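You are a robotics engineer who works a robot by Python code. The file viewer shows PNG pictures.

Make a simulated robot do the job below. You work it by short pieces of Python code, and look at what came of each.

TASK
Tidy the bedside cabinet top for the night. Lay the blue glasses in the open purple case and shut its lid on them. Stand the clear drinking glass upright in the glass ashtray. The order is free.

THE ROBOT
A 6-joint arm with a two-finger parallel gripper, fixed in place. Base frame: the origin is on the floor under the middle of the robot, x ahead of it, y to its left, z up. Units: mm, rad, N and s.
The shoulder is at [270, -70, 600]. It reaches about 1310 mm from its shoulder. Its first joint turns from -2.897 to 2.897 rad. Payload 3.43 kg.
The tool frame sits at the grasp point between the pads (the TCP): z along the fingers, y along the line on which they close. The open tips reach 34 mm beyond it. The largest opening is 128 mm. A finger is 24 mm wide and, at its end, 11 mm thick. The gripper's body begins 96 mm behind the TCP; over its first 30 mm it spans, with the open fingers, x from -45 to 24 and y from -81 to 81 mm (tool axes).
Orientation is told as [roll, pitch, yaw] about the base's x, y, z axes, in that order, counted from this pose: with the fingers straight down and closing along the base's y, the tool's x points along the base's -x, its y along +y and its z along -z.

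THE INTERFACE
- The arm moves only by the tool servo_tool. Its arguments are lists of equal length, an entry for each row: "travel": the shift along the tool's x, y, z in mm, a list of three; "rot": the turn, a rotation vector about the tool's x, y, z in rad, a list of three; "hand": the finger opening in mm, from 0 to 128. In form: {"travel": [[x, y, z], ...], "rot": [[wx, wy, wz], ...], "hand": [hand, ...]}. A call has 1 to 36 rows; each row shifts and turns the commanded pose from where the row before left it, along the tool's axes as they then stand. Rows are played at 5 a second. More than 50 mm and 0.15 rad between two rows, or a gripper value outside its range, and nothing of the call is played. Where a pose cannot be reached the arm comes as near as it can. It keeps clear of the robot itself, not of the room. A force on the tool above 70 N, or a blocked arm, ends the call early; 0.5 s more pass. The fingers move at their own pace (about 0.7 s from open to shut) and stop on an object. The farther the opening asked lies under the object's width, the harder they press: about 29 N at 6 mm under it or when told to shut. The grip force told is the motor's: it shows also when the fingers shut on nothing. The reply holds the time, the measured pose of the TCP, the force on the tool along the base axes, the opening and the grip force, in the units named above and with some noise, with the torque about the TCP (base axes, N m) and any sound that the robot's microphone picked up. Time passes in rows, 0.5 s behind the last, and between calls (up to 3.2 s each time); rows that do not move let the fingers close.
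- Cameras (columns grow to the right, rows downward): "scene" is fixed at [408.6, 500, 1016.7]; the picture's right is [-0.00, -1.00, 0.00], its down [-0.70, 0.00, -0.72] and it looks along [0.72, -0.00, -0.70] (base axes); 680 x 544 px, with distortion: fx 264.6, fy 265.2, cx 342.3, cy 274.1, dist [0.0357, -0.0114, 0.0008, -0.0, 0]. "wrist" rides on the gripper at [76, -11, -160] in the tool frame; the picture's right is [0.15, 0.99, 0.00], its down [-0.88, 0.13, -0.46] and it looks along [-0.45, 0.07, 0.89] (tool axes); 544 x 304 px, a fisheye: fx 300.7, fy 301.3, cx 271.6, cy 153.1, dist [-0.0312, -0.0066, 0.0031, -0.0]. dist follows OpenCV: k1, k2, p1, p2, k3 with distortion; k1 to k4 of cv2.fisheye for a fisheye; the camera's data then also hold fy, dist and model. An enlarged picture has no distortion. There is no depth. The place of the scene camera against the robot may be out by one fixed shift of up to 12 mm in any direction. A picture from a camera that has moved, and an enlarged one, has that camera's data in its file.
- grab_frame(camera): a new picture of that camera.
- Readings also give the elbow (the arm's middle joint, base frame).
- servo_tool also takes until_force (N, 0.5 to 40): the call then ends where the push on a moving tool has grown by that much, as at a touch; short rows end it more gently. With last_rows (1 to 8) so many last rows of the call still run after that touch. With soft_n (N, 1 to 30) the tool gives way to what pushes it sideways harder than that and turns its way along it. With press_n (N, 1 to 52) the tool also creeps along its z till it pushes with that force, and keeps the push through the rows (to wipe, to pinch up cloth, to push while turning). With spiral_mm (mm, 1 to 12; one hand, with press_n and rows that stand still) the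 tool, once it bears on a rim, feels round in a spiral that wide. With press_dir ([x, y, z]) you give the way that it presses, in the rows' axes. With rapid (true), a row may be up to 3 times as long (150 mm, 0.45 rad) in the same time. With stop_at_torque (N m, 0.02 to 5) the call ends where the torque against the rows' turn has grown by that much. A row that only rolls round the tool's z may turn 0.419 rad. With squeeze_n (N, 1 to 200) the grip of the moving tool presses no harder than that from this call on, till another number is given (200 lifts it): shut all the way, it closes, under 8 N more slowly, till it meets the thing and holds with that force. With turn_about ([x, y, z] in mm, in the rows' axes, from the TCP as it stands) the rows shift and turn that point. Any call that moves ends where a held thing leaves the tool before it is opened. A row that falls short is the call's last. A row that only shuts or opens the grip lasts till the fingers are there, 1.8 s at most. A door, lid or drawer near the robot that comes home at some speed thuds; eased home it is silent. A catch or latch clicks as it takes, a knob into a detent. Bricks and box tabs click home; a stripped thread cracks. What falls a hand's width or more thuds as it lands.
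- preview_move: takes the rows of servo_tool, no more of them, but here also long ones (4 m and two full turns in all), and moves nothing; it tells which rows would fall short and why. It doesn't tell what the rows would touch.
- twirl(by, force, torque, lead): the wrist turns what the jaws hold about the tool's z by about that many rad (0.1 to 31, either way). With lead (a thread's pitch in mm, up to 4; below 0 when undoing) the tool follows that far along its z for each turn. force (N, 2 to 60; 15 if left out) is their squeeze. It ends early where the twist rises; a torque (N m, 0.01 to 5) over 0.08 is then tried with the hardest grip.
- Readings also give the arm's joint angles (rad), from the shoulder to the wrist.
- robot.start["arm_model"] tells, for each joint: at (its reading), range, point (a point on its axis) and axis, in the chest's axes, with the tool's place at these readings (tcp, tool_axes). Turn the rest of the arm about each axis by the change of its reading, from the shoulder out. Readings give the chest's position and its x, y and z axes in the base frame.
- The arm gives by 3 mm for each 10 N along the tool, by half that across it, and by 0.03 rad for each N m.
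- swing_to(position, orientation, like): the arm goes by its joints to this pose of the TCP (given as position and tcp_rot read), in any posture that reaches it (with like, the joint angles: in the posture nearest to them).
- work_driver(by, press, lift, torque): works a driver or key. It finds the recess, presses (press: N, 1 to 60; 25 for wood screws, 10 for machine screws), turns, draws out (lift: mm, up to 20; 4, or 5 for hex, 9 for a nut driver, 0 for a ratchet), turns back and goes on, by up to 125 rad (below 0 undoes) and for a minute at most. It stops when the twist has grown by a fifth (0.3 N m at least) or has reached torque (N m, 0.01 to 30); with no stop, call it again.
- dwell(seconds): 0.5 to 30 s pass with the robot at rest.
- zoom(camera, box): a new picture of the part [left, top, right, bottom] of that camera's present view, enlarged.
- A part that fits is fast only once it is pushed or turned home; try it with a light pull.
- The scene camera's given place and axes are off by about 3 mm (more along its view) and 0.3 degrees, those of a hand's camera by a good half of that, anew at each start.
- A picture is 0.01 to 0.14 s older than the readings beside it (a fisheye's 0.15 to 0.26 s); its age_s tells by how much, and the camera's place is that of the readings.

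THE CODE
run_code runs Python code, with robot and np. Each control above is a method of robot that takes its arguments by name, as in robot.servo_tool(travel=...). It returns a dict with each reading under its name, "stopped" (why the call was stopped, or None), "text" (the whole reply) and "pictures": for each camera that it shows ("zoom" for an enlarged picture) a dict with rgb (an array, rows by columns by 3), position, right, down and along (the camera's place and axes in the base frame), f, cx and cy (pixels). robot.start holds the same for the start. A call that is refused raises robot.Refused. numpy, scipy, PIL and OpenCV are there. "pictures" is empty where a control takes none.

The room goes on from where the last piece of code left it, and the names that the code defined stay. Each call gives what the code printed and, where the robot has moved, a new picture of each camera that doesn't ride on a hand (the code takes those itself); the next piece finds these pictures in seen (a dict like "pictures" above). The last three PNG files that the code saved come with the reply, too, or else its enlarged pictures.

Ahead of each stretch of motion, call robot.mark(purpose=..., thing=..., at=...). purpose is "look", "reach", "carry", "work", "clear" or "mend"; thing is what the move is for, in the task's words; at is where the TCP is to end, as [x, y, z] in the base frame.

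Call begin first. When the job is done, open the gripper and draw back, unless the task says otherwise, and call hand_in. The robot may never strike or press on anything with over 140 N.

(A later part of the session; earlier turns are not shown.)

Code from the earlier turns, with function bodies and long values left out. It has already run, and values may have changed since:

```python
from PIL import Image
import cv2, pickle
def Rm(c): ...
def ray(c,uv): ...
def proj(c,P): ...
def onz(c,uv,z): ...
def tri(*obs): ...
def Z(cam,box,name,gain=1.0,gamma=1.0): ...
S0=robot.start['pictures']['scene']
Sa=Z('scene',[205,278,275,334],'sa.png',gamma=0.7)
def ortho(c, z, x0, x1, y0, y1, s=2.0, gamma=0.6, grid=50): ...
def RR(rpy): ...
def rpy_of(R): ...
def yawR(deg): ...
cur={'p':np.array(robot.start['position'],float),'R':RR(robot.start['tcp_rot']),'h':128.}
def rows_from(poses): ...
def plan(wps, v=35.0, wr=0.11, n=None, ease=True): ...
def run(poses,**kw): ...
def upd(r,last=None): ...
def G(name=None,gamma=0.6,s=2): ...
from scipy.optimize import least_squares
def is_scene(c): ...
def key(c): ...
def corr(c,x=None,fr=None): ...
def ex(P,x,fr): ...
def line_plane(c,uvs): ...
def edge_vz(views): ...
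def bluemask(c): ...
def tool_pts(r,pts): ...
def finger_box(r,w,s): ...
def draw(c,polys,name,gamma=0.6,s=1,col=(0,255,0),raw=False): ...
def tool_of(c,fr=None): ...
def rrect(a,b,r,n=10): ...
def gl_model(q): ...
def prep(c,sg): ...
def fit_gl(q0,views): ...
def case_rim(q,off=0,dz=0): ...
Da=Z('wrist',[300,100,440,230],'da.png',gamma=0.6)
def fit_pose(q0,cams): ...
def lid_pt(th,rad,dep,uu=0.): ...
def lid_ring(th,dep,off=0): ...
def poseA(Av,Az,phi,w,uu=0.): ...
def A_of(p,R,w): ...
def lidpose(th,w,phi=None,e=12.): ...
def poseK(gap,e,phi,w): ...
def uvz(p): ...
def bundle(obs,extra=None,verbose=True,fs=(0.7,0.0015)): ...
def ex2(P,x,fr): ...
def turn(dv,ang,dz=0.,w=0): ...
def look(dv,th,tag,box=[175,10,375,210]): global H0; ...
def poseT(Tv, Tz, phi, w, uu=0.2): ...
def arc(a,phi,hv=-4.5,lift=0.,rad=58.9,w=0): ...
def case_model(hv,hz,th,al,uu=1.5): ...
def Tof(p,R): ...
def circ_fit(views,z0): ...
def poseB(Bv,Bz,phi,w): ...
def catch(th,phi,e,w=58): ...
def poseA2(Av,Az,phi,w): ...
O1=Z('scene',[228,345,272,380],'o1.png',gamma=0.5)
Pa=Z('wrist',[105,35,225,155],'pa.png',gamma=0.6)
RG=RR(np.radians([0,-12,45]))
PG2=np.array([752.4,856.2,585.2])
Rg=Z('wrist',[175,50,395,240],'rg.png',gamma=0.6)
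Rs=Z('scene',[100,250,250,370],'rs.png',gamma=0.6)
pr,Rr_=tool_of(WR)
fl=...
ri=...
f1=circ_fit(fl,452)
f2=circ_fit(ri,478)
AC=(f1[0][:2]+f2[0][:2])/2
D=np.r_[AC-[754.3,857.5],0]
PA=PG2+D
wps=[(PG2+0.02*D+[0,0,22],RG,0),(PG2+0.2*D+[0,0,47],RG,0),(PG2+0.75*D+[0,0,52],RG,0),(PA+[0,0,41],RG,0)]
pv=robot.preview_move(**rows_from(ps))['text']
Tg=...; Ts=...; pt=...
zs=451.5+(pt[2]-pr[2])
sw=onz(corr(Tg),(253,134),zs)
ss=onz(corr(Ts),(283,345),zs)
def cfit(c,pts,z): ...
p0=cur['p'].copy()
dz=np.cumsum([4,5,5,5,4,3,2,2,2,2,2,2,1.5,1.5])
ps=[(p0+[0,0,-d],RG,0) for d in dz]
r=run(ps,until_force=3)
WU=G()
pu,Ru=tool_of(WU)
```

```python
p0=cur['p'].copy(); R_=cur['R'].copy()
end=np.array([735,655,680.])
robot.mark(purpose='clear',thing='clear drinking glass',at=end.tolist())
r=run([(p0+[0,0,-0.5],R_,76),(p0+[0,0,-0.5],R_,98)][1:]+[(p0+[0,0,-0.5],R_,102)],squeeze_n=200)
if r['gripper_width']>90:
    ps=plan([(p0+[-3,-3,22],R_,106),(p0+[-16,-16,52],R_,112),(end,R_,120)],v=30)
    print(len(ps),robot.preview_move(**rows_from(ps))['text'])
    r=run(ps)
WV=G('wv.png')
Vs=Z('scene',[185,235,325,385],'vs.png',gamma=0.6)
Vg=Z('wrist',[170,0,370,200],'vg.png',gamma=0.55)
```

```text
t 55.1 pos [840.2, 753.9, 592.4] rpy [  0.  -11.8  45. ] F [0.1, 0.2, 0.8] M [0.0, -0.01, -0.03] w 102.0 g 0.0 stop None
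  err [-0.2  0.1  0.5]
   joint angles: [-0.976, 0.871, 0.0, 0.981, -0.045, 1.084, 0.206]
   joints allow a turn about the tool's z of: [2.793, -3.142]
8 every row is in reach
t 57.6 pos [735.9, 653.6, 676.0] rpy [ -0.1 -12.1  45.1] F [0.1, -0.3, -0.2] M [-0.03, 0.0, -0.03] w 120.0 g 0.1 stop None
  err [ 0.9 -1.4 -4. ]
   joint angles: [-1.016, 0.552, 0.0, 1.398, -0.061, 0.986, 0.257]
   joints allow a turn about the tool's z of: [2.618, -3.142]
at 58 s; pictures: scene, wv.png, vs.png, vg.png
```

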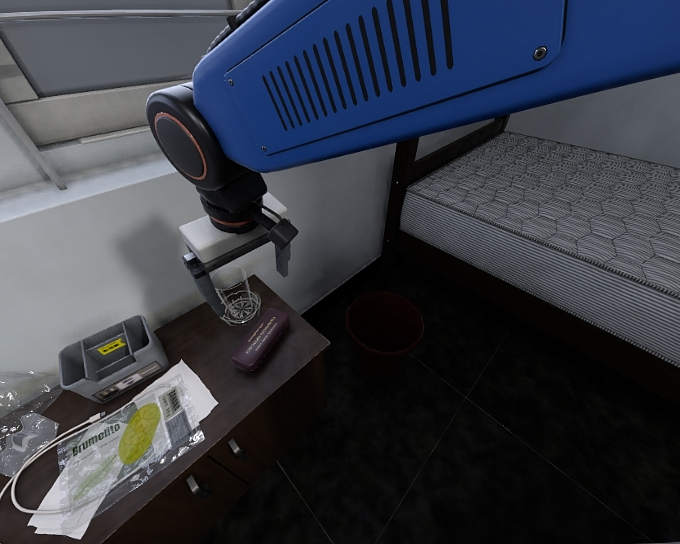

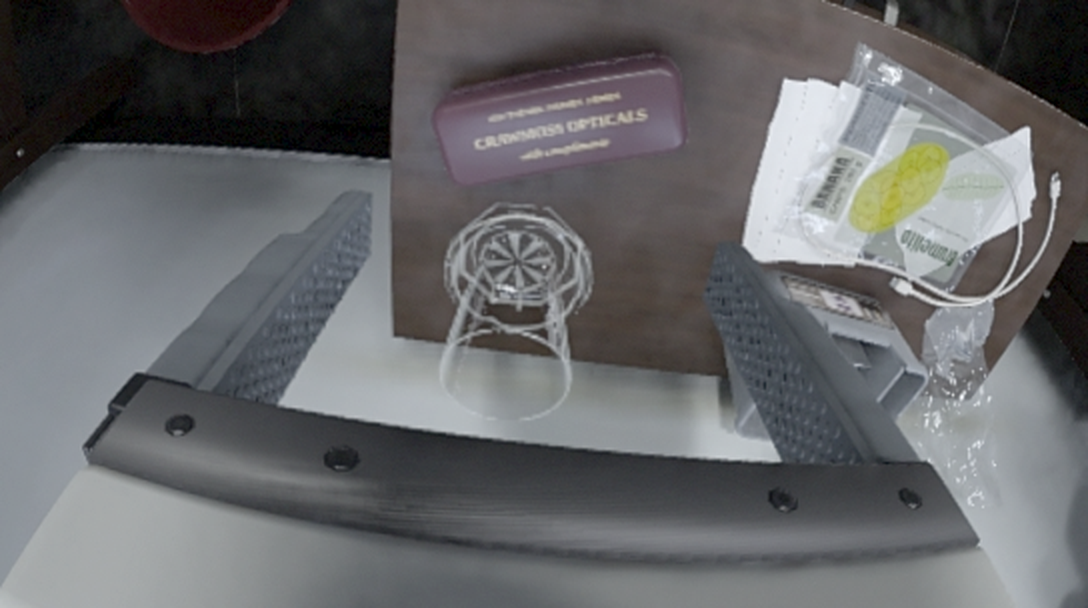

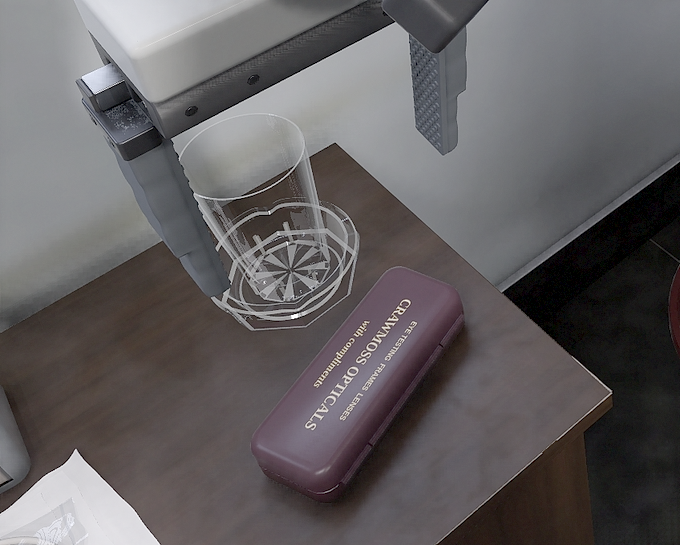

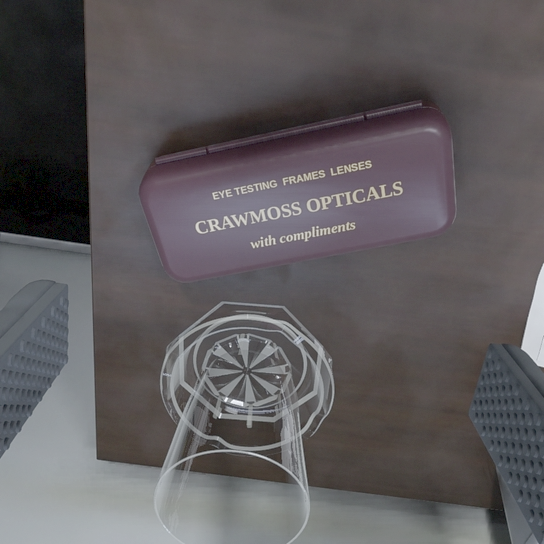

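```python
V1=Z('scene',[228,345,272,380],'v1.png',gamma=0.5)
print('seam change since the press',np.abs(V1['rgb'].astype(float)[150:450]-O1['rgb'][150:450]).mean().round(1))
print('foot',onz(corr(Vs),(289,272),459).round(1),'rim',cfit(Vs,[(258,114),(295,124),(305,145),(280,180),(220,199),(190,190),(180,168),(205,130)],577.7))
print('case notches',uvz(onz(corr(Vg),(365,116),470)),uvz(onz(corr(Vg),(207,150),470)))
now=robot.grab_frame(camera='scene')['pictures']['scene']['rgb']
f=lambda im:cv2.resize(((im[260:544,0:345]/255.)**0.7*255).astype(np.uint8),None,fx=2,fy=2,interpolation=cv2.INTER_CUBIC)
Image.fromarray(np.hstack([f(S0['rgb']),f(now)])).save('cmp.png')
```

```text
seam change since the press 5.3
foot [840.5 755.8 459. ] rim [840.4 753.7  37.5]
case notches [-36.2  19.2  -1.5] [40.9 21.8 -1.5]
at 58 s; pictures: v1.png, cmp.png
```

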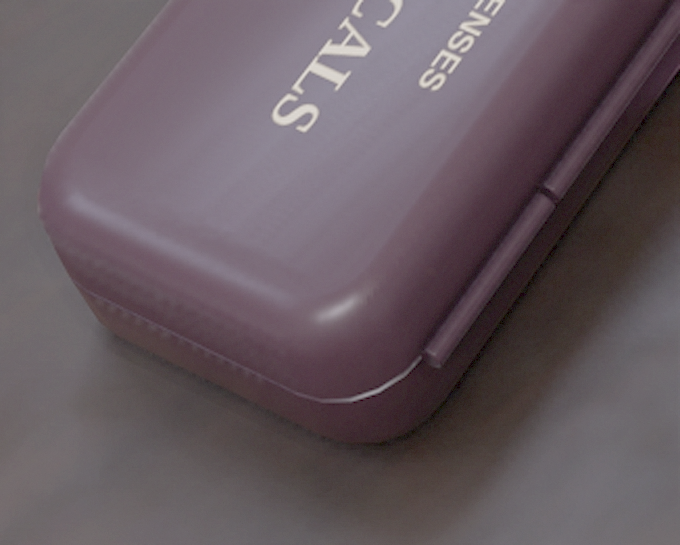

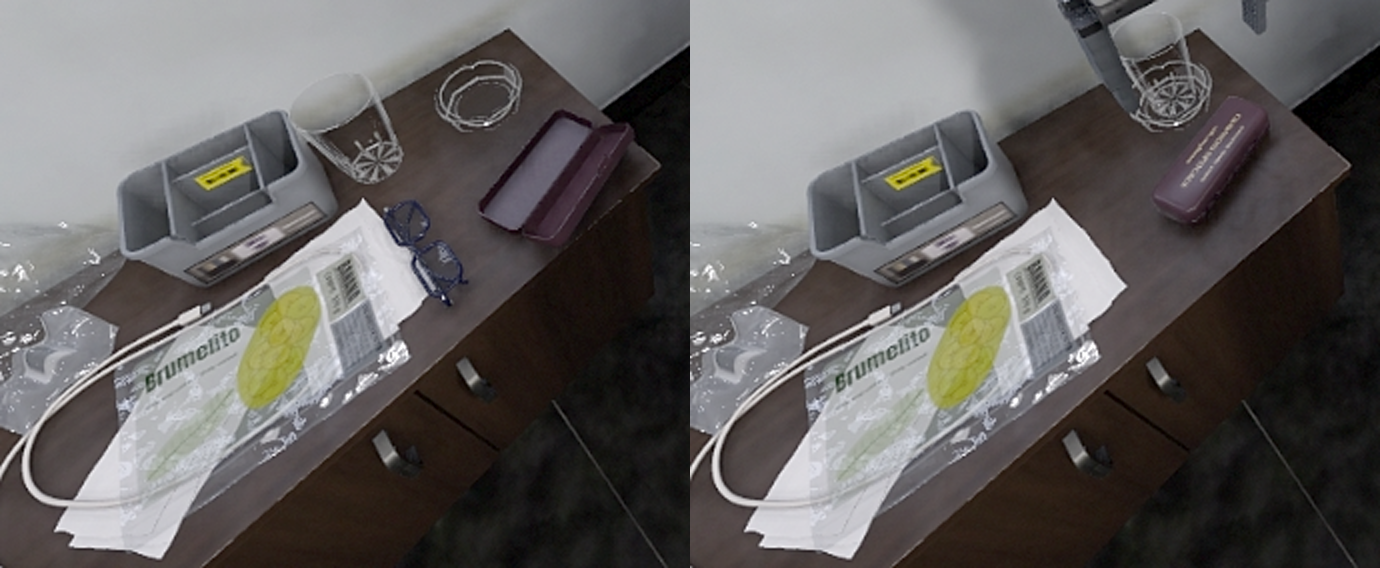

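Request:
hand_in()

```text
Handed in.
```

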